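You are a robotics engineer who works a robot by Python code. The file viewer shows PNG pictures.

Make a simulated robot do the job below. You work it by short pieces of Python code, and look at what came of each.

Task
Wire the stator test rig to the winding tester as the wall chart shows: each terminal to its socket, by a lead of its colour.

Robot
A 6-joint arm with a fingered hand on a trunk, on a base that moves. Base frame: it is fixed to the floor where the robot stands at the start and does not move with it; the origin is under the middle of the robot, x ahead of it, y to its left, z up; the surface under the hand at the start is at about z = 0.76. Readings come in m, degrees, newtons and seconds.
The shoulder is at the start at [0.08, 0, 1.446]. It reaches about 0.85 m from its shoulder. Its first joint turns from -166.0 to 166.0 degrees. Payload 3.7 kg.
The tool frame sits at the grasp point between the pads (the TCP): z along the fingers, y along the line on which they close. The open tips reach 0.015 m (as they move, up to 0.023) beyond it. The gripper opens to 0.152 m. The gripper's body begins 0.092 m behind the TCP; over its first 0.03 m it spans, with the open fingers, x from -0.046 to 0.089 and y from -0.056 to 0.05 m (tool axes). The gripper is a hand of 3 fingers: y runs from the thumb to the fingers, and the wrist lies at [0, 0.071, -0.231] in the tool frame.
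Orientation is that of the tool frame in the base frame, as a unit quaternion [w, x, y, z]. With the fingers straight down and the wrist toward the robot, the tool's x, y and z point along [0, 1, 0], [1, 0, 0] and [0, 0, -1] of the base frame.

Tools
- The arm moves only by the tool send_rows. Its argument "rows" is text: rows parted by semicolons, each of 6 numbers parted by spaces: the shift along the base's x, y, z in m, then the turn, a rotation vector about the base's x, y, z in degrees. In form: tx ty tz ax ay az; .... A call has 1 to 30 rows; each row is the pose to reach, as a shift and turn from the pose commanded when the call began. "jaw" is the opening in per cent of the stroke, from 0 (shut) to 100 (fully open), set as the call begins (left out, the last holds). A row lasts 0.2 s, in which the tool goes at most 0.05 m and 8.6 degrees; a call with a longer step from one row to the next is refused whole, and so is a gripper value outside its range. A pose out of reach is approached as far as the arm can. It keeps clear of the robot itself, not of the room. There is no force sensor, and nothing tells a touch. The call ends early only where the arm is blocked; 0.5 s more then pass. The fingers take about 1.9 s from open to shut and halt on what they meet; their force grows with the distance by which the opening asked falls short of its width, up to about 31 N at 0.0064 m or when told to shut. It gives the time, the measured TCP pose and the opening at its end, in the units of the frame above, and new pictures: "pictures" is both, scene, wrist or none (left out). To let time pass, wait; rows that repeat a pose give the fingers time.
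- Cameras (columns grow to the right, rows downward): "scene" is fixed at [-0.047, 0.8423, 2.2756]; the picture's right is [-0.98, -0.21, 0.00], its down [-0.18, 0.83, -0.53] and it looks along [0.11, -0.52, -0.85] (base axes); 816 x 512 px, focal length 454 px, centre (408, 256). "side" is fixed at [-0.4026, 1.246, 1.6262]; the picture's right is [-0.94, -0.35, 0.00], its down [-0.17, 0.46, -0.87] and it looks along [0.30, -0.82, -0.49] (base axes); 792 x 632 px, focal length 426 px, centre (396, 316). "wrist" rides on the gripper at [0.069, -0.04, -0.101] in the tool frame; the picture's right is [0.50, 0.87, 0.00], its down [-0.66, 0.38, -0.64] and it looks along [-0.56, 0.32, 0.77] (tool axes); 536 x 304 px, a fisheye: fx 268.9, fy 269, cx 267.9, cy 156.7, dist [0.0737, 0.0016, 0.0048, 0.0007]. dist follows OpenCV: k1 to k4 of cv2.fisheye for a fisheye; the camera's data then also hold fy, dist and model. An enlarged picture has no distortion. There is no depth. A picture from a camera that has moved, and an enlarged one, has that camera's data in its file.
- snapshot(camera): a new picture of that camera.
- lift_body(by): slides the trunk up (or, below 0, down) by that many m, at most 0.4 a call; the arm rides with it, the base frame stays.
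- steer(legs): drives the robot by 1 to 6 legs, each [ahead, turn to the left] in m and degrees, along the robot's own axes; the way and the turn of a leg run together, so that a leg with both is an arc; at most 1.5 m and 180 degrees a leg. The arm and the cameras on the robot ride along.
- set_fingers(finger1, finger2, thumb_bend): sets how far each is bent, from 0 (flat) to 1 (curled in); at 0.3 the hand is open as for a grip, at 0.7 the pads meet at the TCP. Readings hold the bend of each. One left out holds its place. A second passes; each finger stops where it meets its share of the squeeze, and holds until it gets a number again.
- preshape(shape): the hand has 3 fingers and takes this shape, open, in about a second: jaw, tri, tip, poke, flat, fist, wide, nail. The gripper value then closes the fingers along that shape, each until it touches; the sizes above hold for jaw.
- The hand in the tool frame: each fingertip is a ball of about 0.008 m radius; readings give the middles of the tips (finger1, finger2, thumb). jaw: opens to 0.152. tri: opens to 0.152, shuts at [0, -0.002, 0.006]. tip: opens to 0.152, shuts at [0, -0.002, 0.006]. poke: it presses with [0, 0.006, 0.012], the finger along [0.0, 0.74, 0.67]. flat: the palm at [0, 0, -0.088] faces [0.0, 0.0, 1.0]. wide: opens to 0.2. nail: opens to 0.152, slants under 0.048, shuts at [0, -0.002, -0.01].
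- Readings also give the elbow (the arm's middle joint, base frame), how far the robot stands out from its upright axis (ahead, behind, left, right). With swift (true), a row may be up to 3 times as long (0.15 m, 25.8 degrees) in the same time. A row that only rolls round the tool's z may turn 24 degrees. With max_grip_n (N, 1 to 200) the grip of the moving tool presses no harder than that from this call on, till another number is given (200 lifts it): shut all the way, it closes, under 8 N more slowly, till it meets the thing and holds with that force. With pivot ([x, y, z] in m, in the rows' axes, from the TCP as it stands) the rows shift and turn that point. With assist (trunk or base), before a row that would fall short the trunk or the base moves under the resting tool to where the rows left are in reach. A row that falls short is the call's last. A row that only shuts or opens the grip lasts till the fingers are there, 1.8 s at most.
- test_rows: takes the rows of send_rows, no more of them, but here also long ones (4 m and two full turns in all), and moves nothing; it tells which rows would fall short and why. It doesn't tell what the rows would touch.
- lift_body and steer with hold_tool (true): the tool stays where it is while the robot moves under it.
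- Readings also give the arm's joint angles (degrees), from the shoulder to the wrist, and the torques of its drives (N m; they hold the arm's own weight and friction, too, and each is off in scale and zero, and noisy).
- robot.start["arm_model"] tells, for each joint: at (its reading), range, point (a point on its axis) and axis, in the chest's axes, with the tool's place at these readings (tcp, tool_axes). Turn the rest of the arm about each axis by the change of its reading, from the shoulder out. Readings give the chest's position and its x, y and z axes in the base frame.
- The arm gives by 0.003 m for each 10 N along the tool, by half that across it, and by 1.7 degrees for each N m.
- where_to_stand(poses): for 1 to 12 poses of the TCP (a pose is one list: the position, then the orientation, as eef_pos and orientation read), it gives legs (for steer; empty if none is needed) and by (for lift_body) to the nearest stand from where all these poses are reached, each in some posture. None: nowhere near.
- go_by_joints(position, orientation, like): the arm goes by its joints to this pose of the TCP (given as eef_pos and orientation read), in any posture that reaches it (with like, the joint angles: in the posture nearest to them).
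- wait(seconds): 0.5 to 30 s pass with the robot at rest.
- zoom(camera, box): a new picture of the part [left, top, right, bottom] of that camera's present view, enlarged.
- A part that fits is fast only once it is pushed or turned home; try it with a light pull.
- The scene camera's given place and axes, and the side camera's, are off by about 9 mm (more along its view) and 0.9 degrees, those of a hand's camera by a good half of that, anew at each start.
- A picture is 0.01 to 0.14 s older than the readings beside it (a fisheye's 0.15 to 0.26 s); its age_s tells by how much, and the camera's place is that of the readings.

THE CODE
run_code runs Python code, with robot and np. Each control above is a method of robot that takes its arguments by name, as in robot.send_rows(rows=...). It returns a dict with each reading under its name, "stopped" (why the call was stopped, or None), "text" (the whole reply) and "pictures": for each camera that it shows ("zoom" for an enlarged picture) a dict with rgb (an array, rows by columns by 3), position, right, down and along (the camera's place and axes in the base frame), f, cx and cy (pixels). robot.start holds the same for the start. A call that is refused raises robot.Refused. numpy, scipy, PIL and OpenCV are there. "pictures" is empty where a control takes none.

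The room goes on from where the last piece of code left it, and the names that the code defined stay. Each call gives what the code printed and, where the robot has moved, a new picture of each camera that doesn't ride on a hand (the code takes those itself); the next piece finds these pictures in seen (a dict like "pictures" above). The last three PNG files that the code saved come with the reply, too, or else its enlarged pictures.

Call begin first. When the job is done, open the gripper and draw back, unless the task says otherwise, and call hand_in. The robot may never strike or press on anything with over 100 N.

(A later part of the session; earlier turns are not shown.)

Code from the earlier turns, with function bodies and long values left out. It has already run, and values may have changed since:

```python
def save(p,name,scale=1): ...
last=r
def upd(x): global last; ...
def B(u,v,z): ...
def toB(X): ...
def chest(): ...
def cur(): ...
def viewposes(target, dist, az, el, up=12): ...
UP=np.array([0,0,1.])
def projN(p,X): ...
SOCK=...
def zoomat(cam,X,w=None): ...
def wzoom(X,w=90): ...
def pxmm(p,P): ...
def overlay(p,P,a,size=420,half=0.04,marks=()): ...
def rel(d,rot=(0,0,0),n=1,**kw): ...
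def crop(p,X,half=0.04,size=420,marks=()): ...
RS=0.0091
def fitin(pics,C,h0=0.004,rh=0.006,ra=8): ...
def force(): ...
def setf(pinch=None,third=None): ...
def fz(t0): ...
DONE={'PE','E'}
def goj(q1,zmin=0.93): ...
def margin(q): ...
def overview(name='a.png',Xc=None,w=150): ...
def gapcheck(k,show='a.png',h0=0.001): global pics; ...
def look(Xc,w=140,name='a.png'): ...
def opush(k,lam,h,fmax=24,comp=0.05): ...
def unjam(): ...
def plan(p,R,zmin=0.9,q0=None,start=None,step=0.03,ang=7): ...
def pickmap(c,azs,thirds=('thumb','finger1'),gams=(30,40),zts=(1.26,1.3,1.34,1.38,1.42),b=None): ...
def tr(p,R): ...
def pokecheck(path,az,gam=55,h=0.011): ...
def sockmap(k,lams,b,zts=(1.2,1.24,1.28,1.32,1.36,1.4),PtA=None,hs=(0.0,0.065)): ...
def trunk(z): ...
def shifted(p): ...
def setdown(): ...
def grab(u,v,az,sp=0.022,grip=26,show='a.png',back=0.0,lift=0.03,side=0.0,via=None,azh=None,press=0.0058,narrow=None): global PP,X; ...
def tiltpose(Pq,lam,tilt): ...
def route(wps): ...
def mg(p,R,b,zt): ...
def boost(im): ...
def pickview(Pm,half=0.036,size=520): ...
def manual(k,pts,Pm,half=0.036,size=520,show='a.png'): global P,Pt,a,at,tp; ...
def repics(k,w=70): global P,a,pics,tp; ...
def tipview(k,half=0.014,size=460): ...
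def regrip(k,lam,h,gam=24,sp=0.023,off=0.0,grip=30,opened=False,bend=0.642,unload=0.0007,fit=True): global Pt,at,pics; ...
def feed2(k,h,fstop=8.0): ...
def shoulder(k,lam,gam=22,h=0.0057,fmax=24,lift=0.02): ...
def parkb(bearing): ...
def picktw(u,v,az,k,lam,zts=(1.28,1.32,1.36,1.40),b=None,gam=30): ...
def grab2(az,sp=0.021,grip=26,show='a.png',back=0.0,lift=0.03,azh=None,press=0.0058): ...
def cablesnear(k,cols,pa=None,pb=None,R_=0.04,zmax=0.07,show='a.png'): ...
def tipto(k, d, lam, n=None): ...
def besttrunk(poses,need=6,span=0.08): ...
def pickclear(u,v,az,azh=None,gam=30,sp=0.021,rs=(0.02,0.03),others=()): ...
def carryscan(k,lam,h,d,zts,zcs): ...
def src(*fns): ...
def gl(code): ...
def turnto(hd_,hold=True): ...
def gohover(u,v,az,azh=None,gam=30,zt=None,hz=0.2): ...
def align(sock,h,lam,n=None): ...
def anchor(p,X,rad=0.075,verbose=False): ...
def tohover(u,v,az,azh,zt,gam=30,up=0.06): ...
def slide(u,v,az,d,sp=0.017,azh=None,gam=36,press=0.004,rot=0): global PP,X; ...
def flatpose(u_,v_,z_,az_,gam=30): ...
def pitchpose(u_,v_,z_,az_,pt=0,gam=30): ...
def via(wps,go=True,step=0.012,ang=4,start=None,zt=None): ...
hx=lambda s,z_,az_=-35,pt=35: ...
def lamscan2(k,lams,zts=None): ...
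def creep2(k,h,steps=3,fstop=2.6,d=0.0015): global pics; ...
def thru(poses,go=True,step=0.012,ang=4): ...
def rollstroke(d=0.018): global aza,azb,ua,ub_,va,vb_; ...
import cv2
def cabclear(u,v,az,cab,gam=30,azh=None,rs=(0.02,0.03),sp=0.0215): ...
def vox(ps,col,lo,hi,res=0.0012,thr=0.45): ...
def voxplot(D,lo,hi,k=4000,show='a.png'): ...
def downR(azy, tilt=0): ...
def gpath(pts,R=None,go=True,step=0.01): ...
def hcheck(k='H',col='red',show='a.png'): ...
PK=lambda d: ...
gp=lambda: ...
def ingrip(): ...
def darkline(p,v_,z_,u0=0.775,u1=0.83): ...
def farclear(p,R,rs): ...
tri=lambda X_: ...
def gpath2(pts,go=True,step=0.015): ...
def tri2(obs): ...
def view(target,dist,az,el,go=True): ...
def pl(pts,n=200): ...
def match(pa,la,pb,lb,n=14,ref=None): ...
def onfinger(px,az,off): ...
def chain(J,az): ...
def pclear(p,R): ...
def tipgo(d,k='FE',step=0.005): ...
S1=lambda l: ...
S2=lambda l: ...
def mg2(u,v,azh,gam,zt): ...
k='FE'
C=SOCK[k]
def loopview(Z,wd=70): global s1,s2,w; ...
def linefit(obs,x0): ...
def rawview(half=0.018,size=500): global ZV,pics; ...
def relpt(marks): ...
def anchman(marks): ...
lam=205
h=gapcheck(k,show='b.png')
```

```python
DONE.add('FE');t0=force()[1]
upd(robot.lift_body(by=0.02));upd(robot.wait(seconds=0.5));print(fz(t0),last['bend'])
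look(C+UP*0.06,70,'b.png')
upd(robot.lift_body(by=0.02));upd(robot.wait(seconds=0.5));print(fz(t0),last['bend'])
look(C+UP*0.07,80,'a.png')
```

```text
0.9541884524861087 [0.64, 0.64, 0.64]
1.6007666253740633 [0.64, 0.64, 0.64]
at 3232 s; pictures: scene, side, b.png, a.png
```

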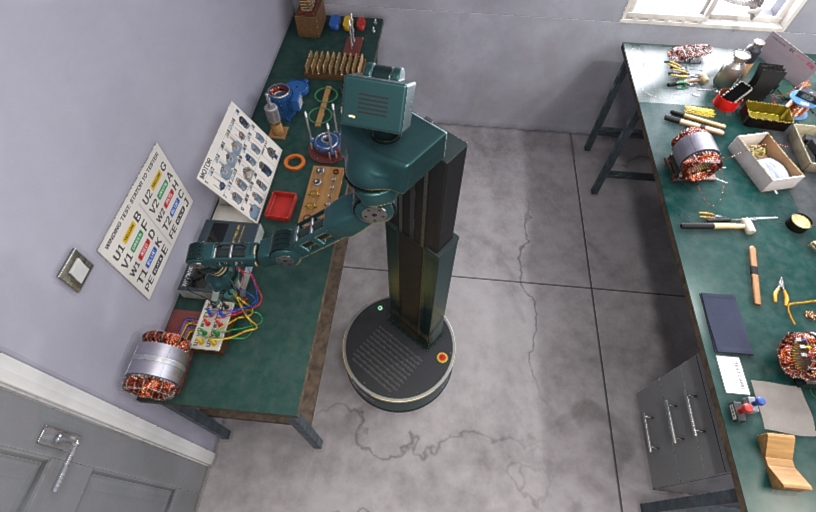

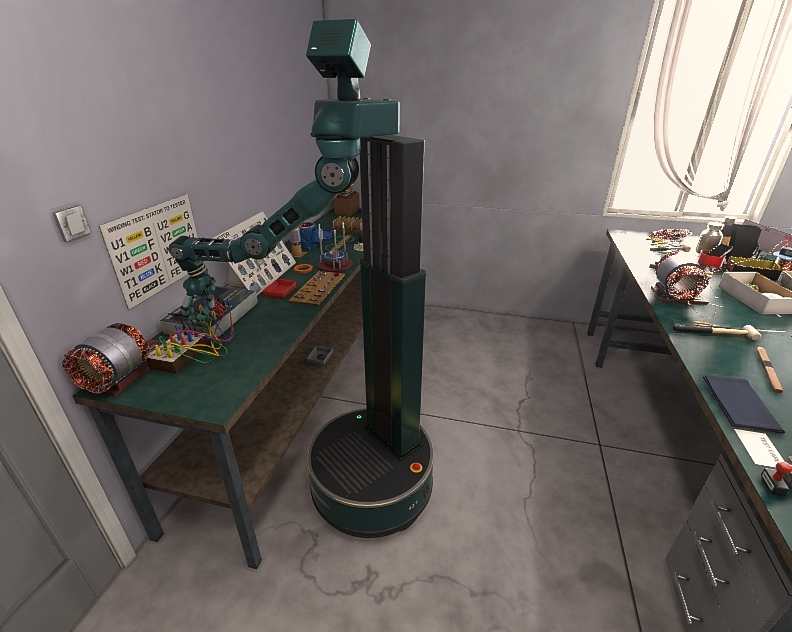

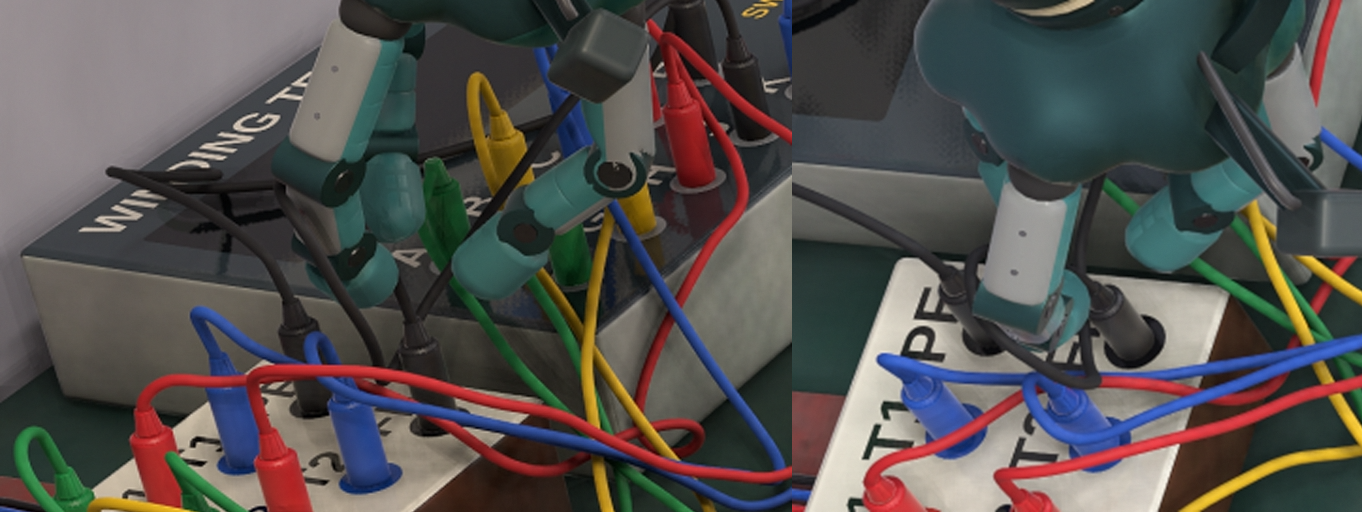

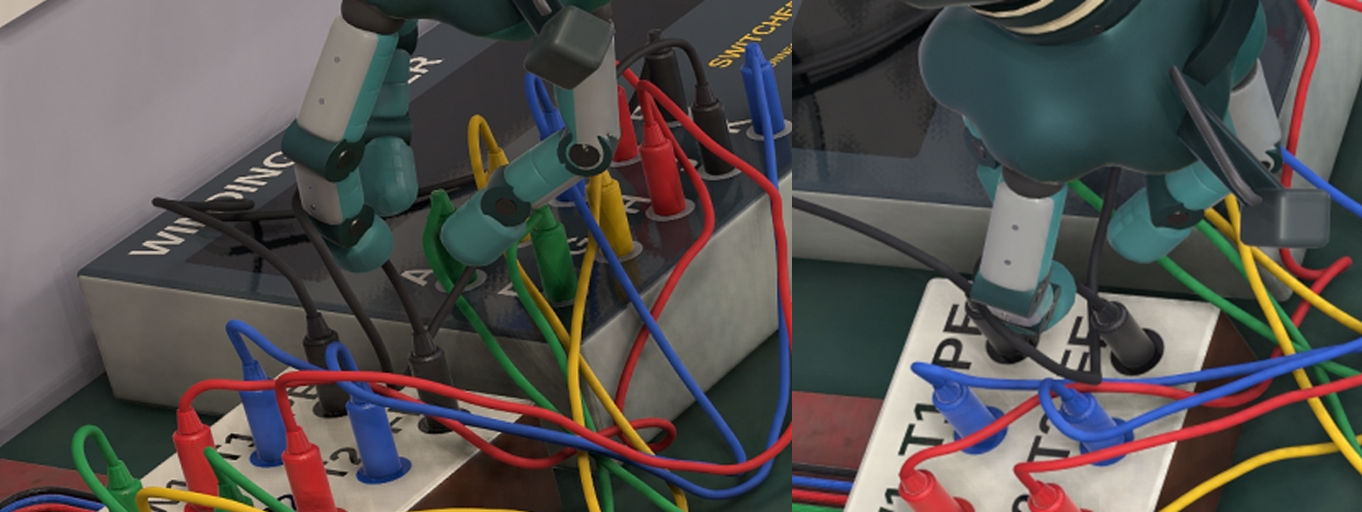

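```python
upd(robot.lift_body(by=0.02));upd(robot.wait(seconds=0.5));print(fz(t0),last['bend'])
look(C+UP*0.08,80,'b.png')
upd(robot.lift_body(by=0.025));upd(robot.wait(seconds=0.5));print(fz(t0),last['bend'],chest()[0])
look(C+UP*0.08,100,'a.png')
```

```text
1.5772452456449584 [0.64, 0.64, 0.64]
1.4207537214531782 [0.64, 0.64, 0.64] [0.1402 0.0716 1.4351]
at 3235 s; pictures: scene, side, b.png, a.png
```

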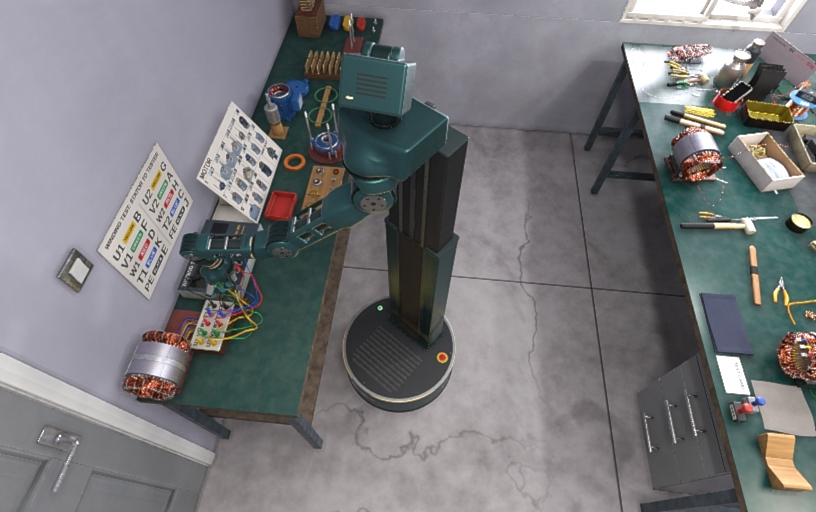

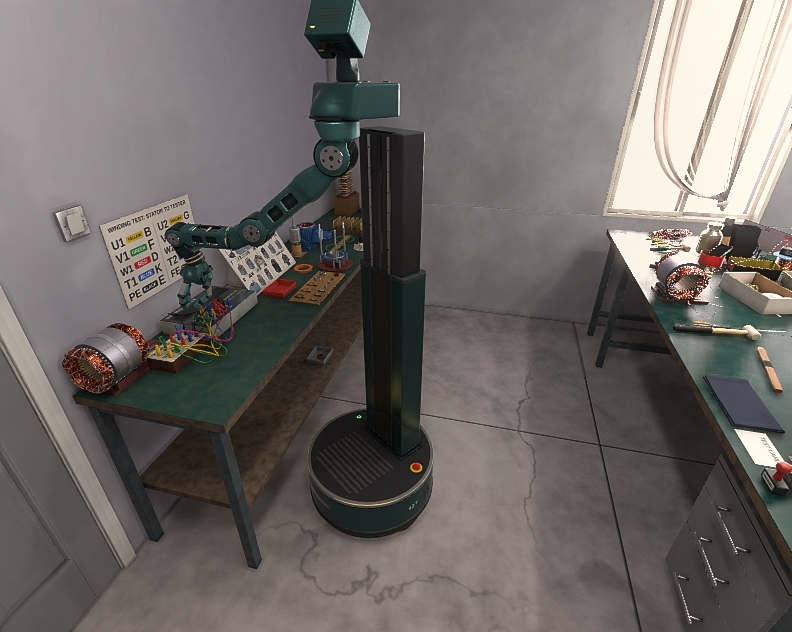

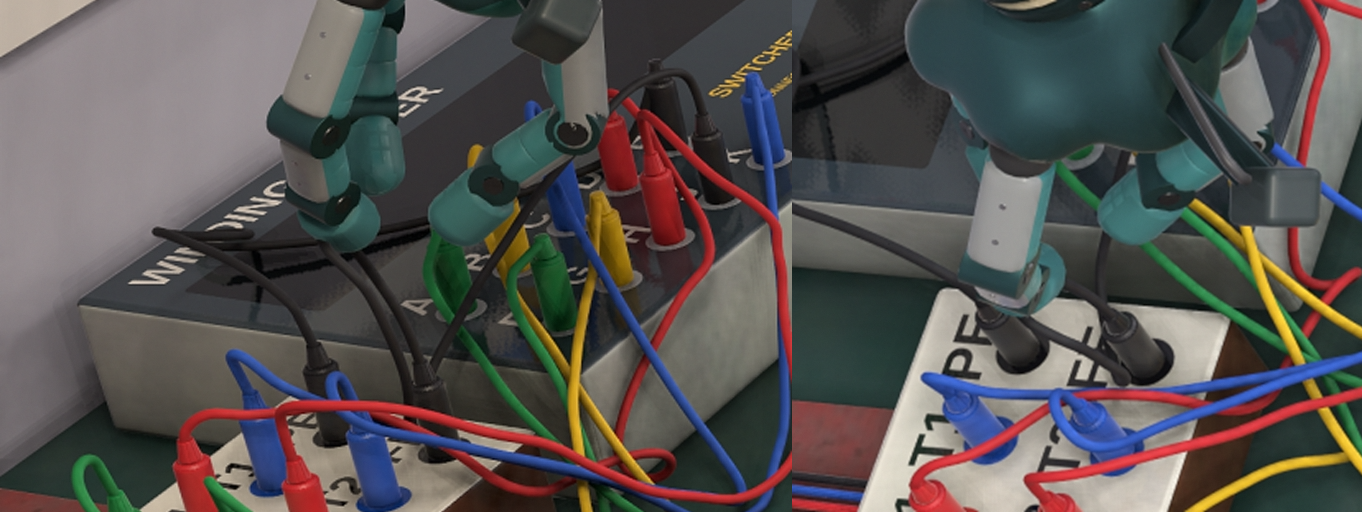

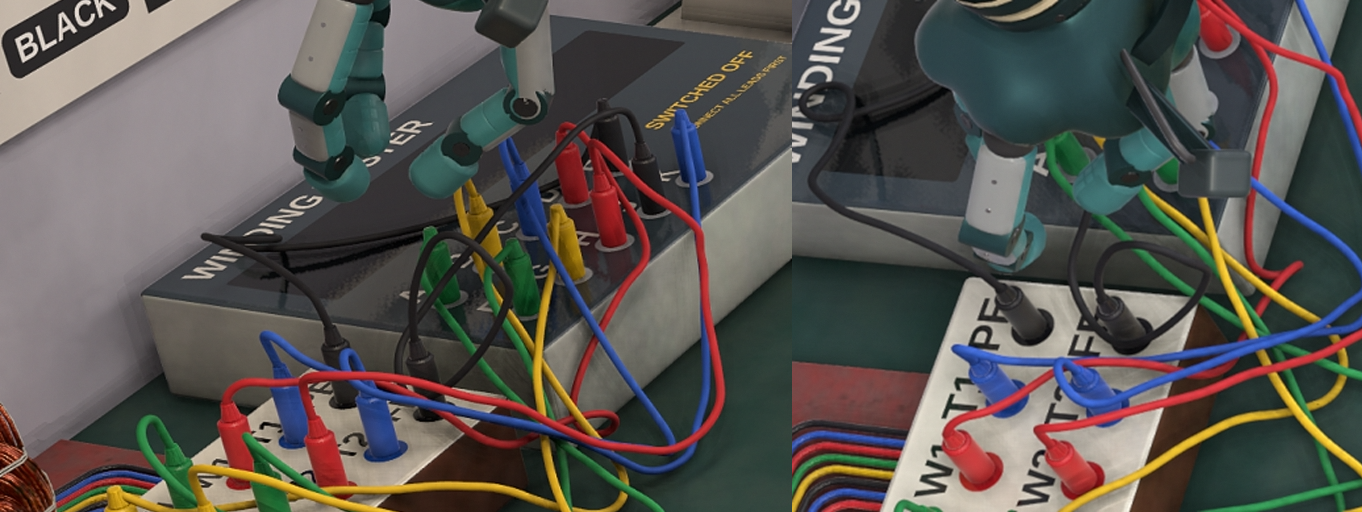

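```python
upd(robot.lift_body(by=0.03));parkb(-22)
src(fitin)
def seatsheet(names,cam,name,half=0.03,size=270):
    ims=[];out={}
    for n in names:
        C_=SOCK[n];p=zoomat(cam,C_+UP*0.018,45);im=overlay(p,C_,-UP,size,half).copy();cv2.putText(im,n,(5,20),0,0.7,(255,255,255),2);ims.append(im)
    return np.vstack([np.hstack(ims[:5]),np.hstack(ims[5:])])
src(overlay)
RIG=['U1','V1','W1','T1','PE','U2','V2','W2','T2','FE'];TES=list('ABCDEFGHJK')
save(seatsheet(RIG,'side','a.png'),'a.png');save(seatsheet(TES,'side','b.png'),'b.png')
overview('c.png',B(0.74,0.16,0.83),130)
```

```text
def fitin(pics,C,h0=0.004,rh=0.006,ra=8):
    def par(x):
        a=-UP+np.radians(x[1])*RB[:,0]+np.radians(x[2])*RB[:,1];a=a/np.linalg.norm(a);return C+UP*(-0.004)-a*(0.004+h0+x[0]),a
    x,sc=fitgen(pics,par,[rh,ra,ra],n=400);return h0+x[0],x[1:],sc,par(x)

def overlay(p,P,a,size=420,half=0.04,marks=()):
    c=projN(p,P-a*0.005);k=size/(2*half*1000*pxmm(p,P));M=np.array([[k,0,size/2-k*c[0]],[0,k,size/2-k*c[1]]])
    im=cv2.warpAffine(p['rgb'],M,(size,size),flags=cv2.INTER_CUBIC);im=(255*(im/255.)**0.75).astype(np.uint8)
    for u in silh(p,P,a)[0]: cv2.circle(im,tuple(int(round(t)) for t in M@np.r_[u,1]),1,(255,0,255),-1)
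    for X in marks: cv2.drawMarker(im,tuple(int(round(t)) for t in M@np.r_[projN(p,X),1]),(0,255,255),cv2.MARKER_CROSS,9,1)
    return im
at 3239 s; pictures: scene, side, a.png, b.png, c.png
```

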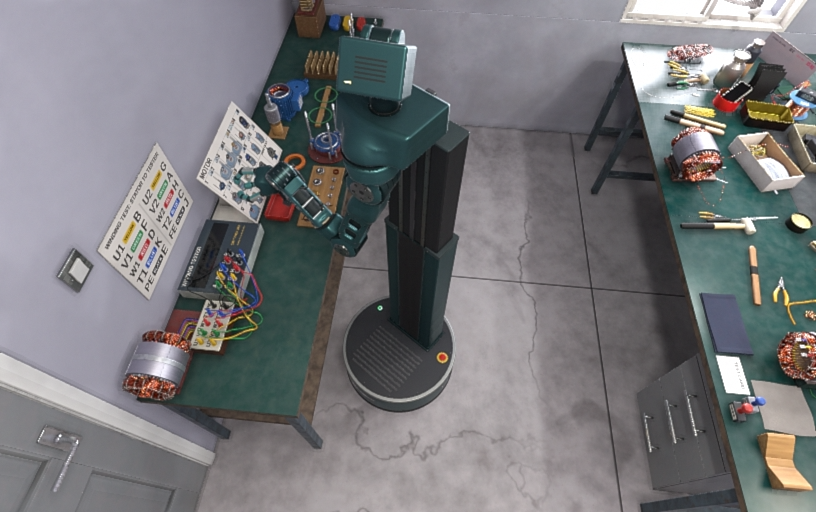

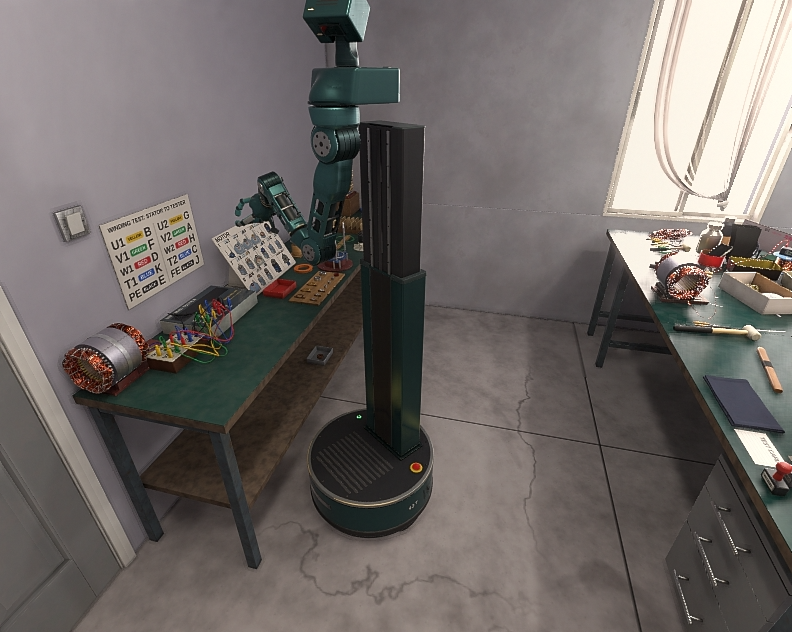

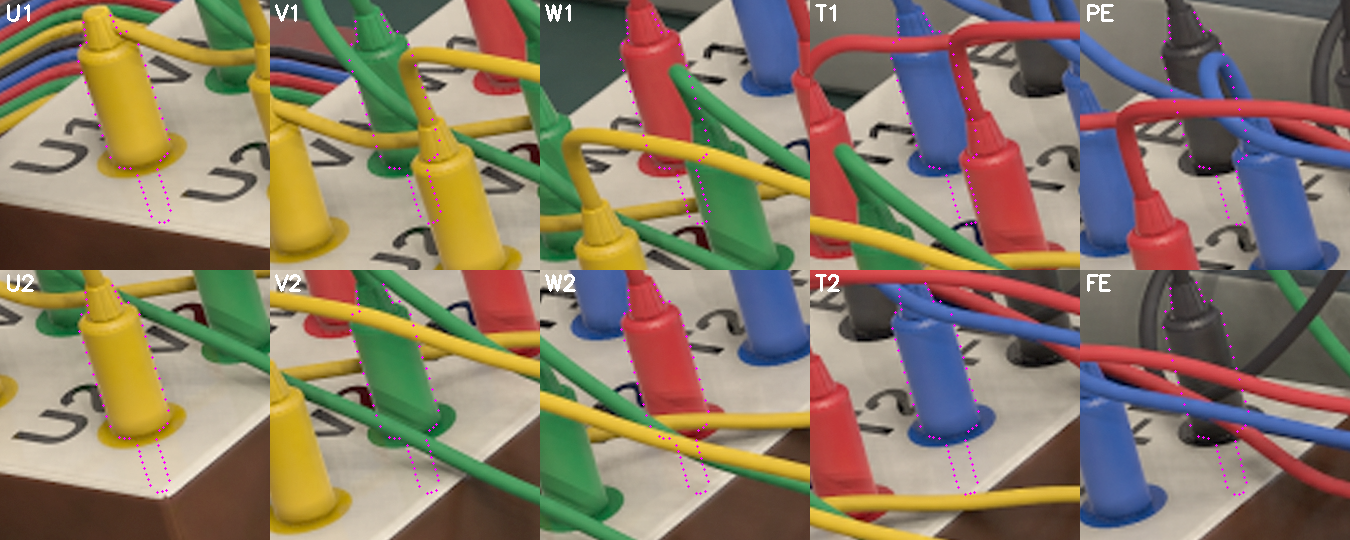

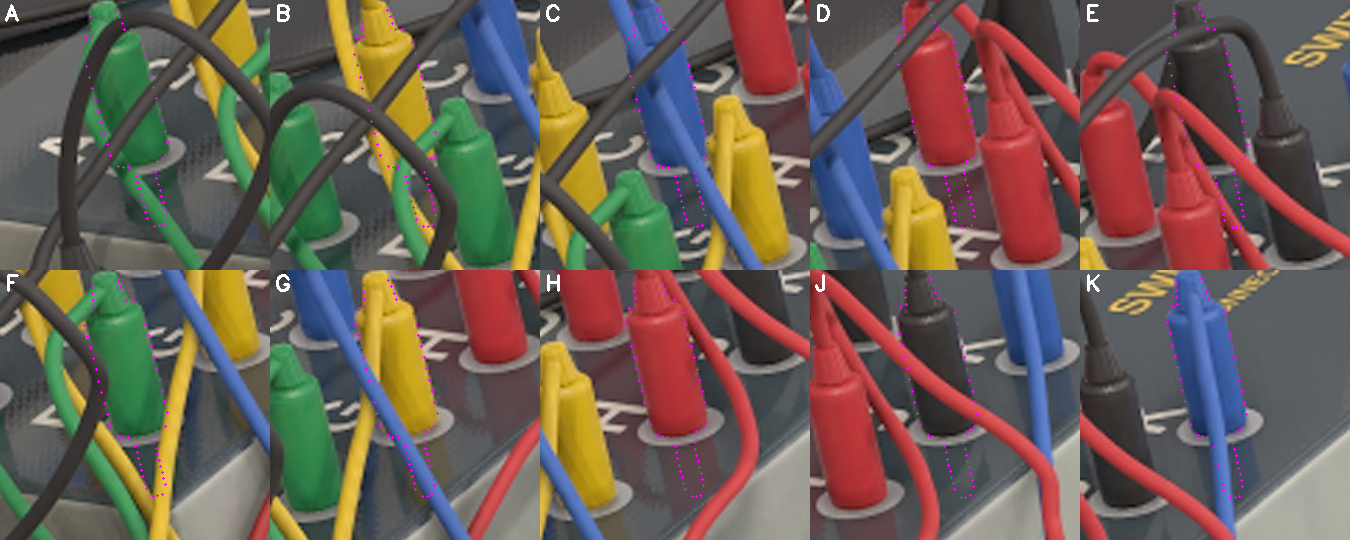

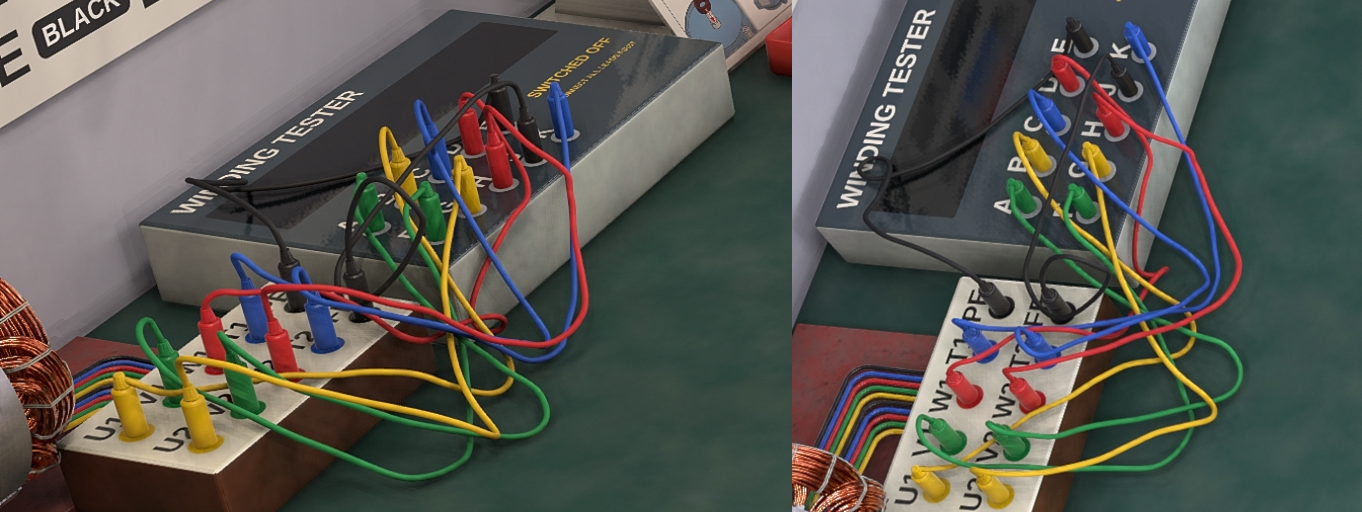

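```python
res={}
for n in RIG+TES:
    C_=SOCK[n];ps=[zoomat('side',C_+UP*0.018,55),zoomat('scene',C_+UP*0.018,55)]
    h_,t_,sc_,_=fitin(ps,C_,0.002,0.005,2);res[n]=(round(h_*1000,1),round(sc_,2))
print(res)
z=robot.zoom(camera='side',box=[90,185,215,315])['pictures']['zoom'];save(z['rgb'],'a.png')
save(seatsheet(RIG,'scene','a.png'),'b.png');save(seatsheet(TES,'scene','b.png'),'c.png')
```

```text
{'U1': (np.float64(3.6), np.float64(0.28)), 'V1': (np.float64(4.8), np.float64(0.29)), 'W1': (np.float64(3.4), np.float64(0.37)), 'T1': (np.float64(0.7), np.float64(0.34)), 'PE': (np.float64(0.2), np.float64(0.36)), 'U2': (np.float64(0.8), np.float64(0.3)), 'V2': (np.float64(3.4), np.float64(0.32)), 'W2': (np.float64(1.8), np.float64(0.4)), 'T2': (np.float64(-2.5), np.float64(0.31)), 'FE': (np.float64(-2.2), np.float64(0.27)), 'A': (np.float64(0.2), np.float64(0.27)), 'B': (np.float64(0.0), np.float64(0.36)), 'C': (np.float64(0.2), np.float64(0.28)), 'D': (np.float64(-0.3), np.float64(0.36)), 'E': (np.float64(0.8), np.float64(0.25)), 'F': (np.float64(0.1), np.float64(0.32)), 'G': (np.float64(0.4), np.float64(0.4)), 'H': (np.float64(-0.1), np.float64(0.33)), 'J': (np.float64(-0.0), np.float64(0.29)), 'K': (np.float64(0.0), np.float64(0.38))}
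at 3239 s; pictures: a.png, b.png, c.png
```

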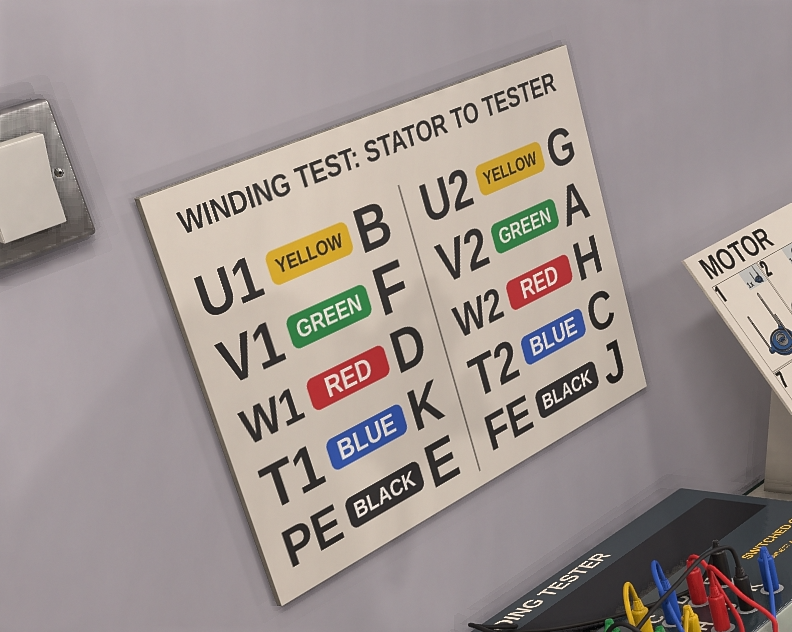

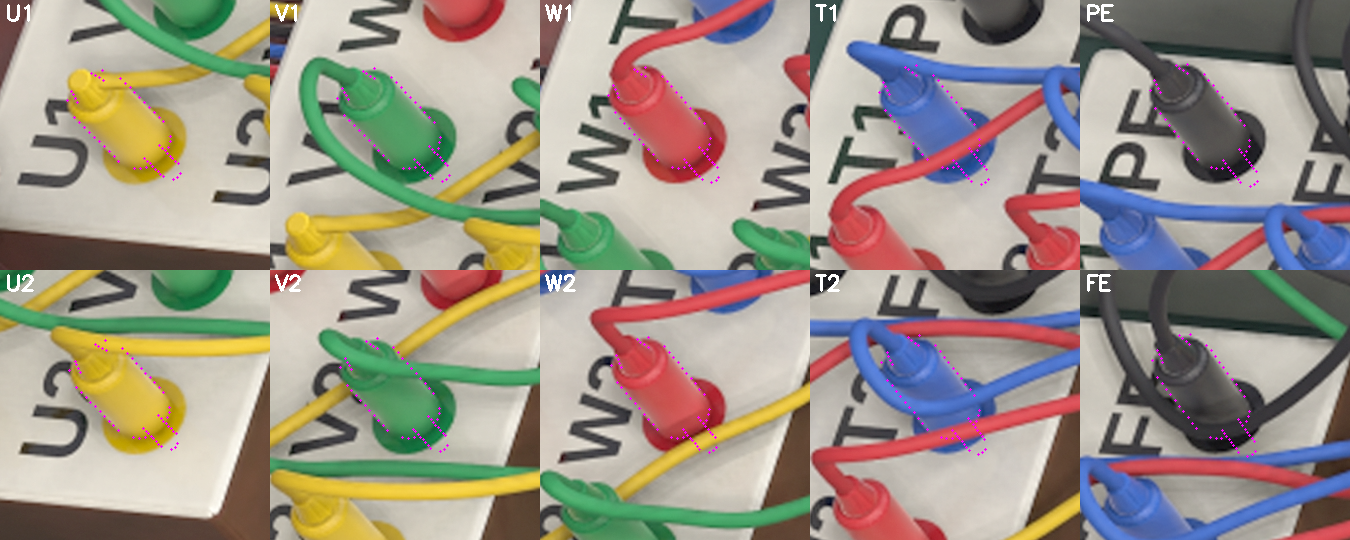

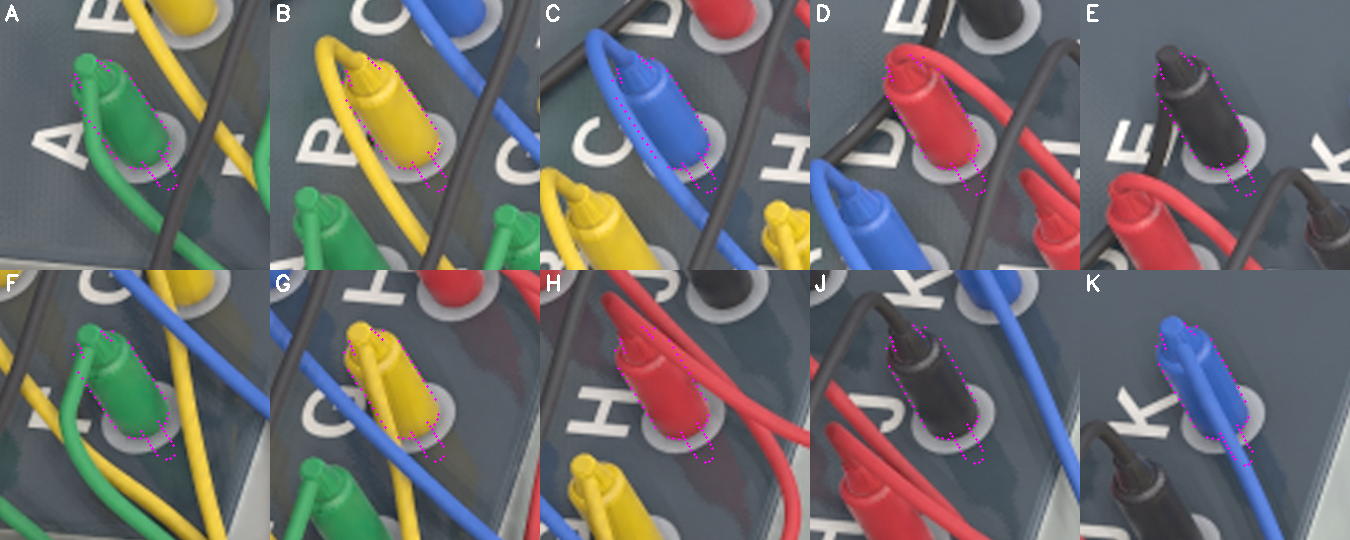

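```python
def shoulders(names,cam,half=0.027,size=330):
    ims=[]
    for n in names:
        C_=SOCK[n];Z=C_+UP*0.019;p=zoomat(cam,Z,40);im=crop(p,Z,half,size).copy();c=projN(p,Z);kk=size/(2*half*1000*pxmm(p,Z));T=lambda X_:tuple(int(round(t)) for t in (projN(p,X_)-c)*kk+size/2)
        for z_,r_,col in ((0,RS,(0,255,255)),(0.030,0.006,(255,0,255))):
            for t in np.linspace(0,2*np.pi,28,endpoint=False): cv2.circle(im,T(C_+UP*z_+B(np.cos(t),np.sin(t),0)*r_),1,col,-1)
        cv2.putText(im,n,(5,20),0,0.7,(255,255,255),2);ims.append(im)
    return np.vstack([np.hstack(ims[i:i+4]) for i in range(0,len(ims),4)])
save(shoulders(RIG+['H','K'],'side'),'a.png')
```

```text
at 3239 s; pictures: a.png
```

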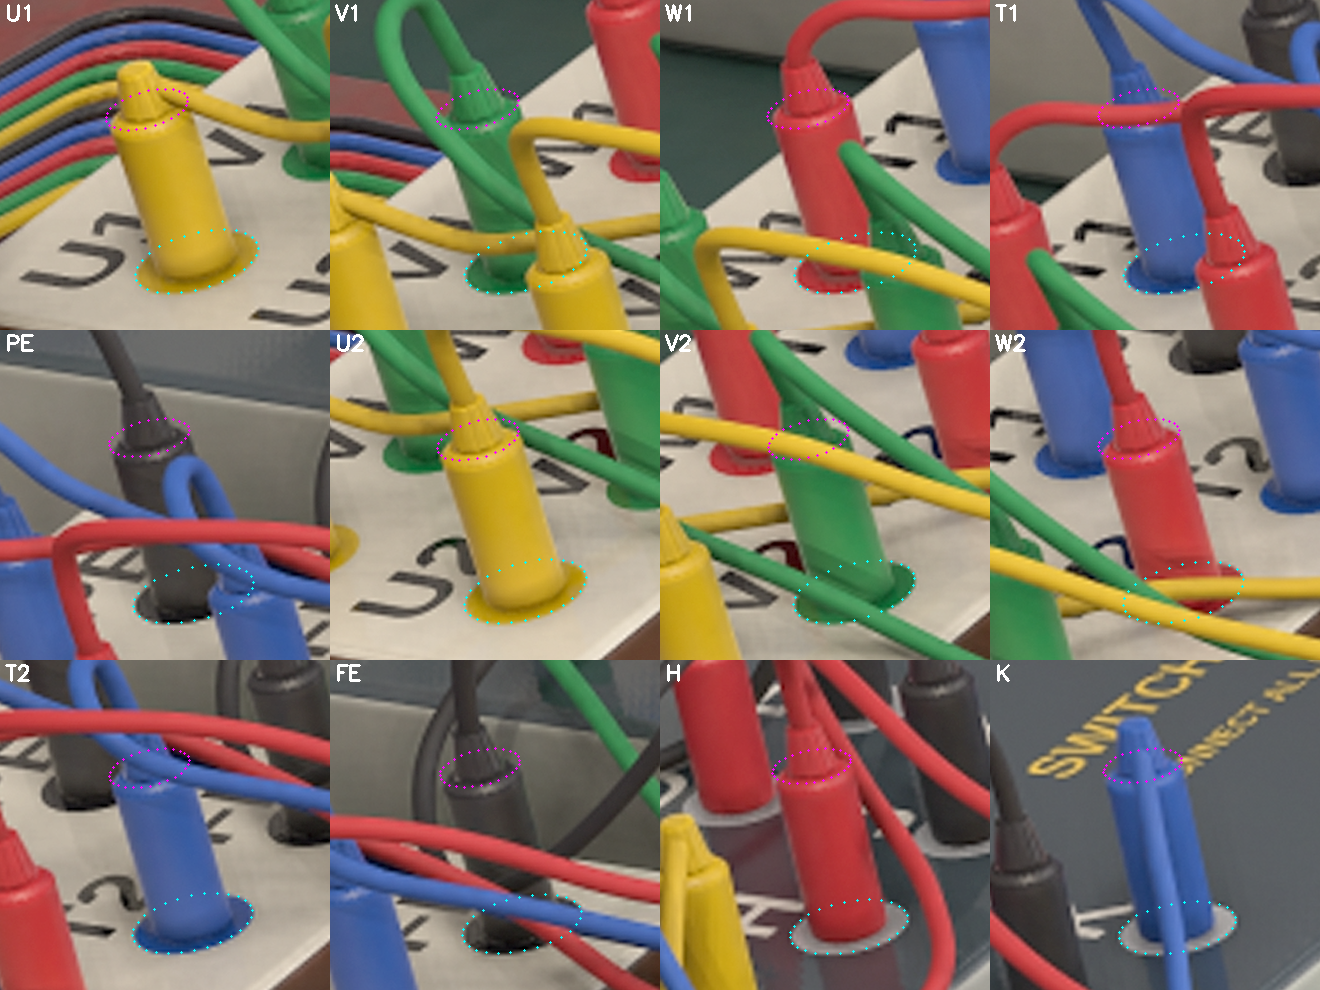

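```python
Tg=(SOCK['V2']+SOCK['W2'])/2+UP*0.015
for az_,el_ in [(180,35),(170,35),(160,38),(190,38)]:
    vv=[x for x in viewposes(Tg,0.30,az_,el_) if x[2][5]<0];print(az_,el_,len(vv),[(toB(x[0]).round(3),round(margin(x[2]))) for x in vv[:2]])
view(Tg,0.30,175,36)
w=wzoom(Tg,200);ims=[]
for n in ['U1','V1','W1','T1','U2','V2','W2','T2']:
    C_=SOCK[n];Z=C_+UP*0.019;p=wzoom(Z,75);size=330;half=0.03;im=crop(p,Z,half,size).copy();cv2.putText(im,n,(5,20),0,0.7,(255,255,255),2);ims.append(im)
save(np.vstack([np.hstack(ims[:4]),np.hstack(ims[4:])]),'a.png');save(w['rgb'],'b.png')
```

```text
180 35 19 [(array([0.606, 0.301, 0.933]), 12), (array([0.608, 0.298, 0.935]), 10)]
170 35 12 [(array([0.61 , 0.289, 0.938]), 8), (array([0.608, 0.287, 0.936]), 13)]
160 38 13 [(array([0.619, 0.31 , 0.945]), 6), (array([0.616, 0.308, 0.943]), 12)]
190 38 30 [(array([0.593, 0.254, 0.913]), 24), (array([0.593, 0.258, 0.913]), 6)]
15 [(array([0.605, 0.271, 0.933]), array([ 46.,   3.,   0.,  95.,  23., -93.,   3.]), 250), (array([0.607, 0.273, 0.936]), array([ 43.,   6.,   0.,  94.,  15., -99.,   1.]), 240)]
at 3244 s; pictures: scene, side, a.png, b.png
```

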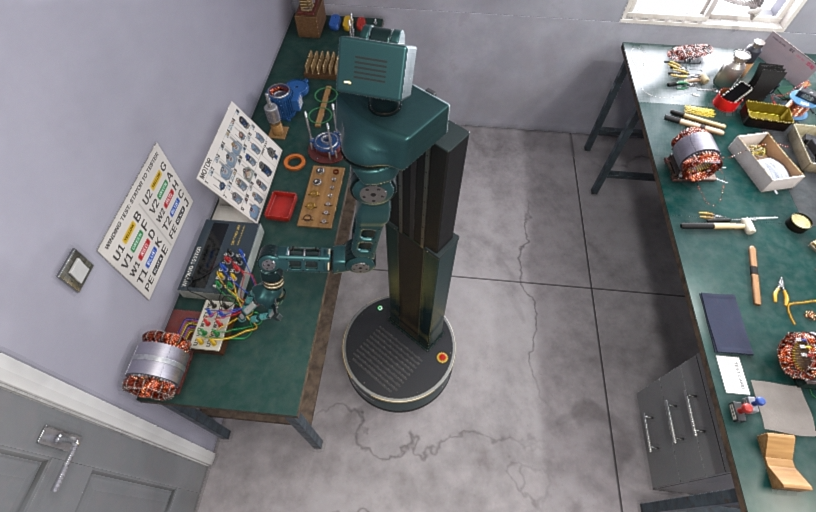

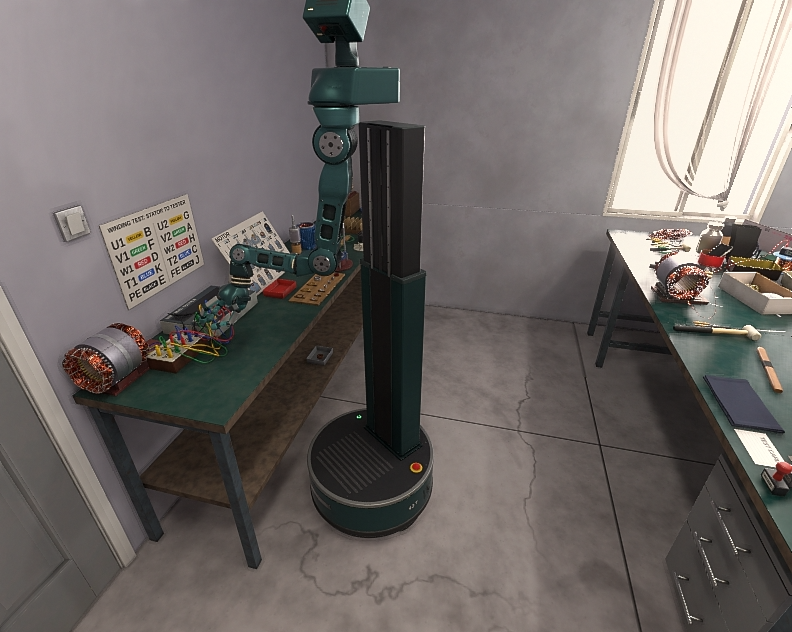

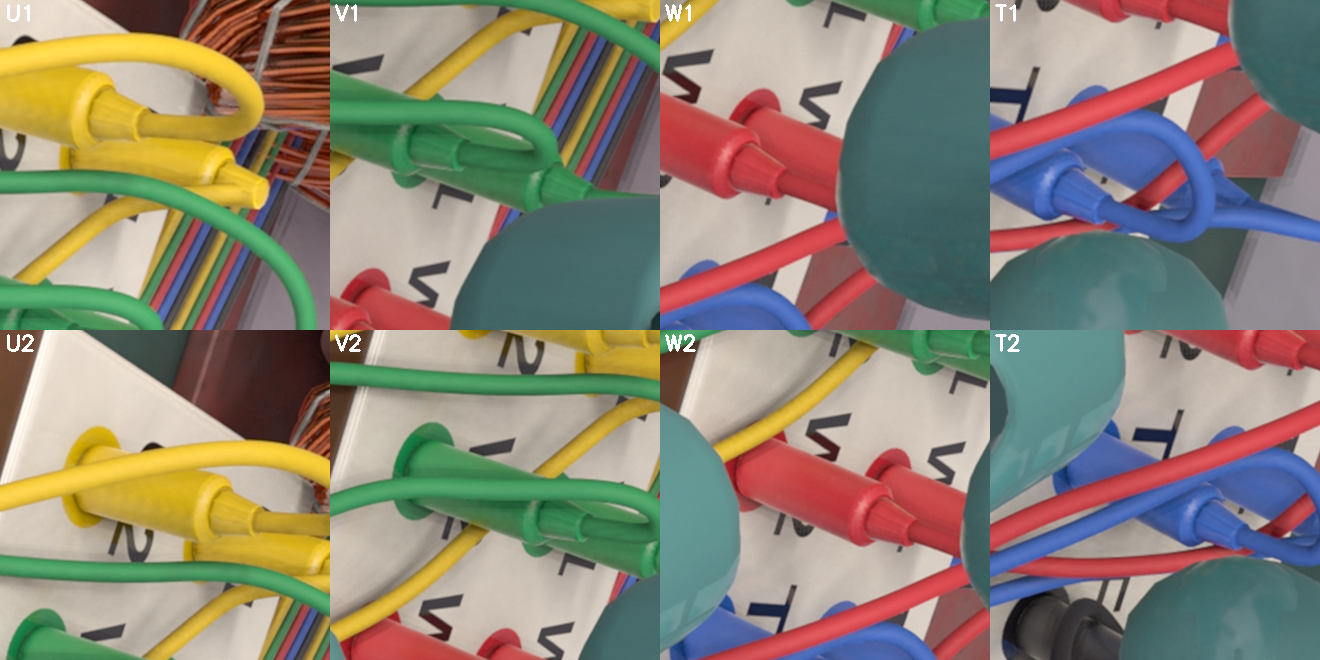

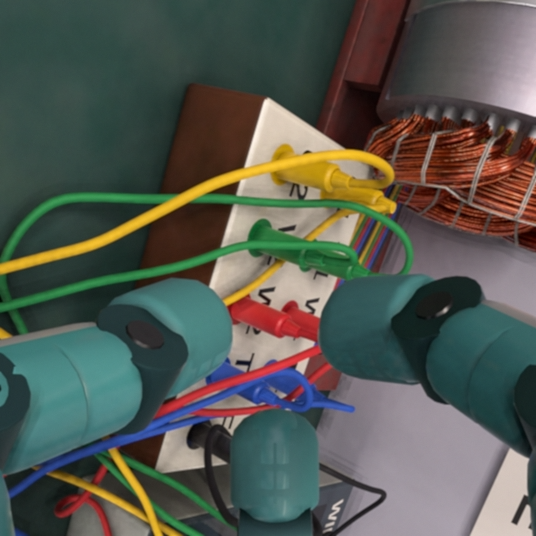

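```python
goj(np.array([45,-15,0,125,0,-80,-20.]));upd(robot.wait(seconds=0.5));print(toB(cur()[0]))
upd(robot.preshape(shape='jaw'));rel([0,0,0],n=2,jaw=100);upd(robot.wait(seconds=3));print(last['text'] if 'text' in last else last)
ims=[]
for cam in ('scene','side'):
    a0=robot.start['pictures'][cam]['rgb'];a1=robot.snapshot(camera=cam)['pictures'][cam]['rgb']
    d=np.abs(cv2.GaussianBlur(a0.astype(float)/a0.mean(),(0,0),1.2)-cv2.GaussianBlur(a1.astype(float)/a1.mean(),(0,0),1.2)).max(-1)
    o=(a1*0.55).astype(np.uint8);o[d>0.22]=(255,0,255);save(np.hstack([a0,o]),cam+'_cmp.png')
overview('c.png',B(0.74,0.16,0.83),130)
```

```text
[0.5719 0.2252 1.0355]
t: 3250.6
eef_pos: [0.5433, 0.2875, 1.0355]
orientation: [0.328, 0.343, 0.749, 0.463]
gripper_width: 0.152
shape: jaw
bend: [0.3, 0.3, 0.3]
fingertips: [[0.0736, 0.0424, 0.0064], [-0.0725, 0.0423, 0.0069], [0.0007, -0.0847, 0.0057]]
joint angles: [43.8, -15.3, 0.0, 124.8, -0.8, -79.2, -18.8]
joint torques: [0.88, 2.24, -0.04, 7.16, 0.23, 0.64, 0.09]
elbow: [0.1273, 0.124, 1.127]
trunk travel left (down, up): [-0.828, 0.012]
robot x, y, heading: [0.1418, 0.0743, 61.5]
stands out: [0.448, 0.268, 0.304, 0.332]
chest position: [0.1405, 0.0732, 1.467]
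chest axes: [[0.477, 0.8789, 0.0], [-0.8789, 0.477, 0.0], [0.0, 0.0, 1.0]]
at 3251 s; pictures: scene, side, scene_cmp.png, side_cmp.png, c.png
```

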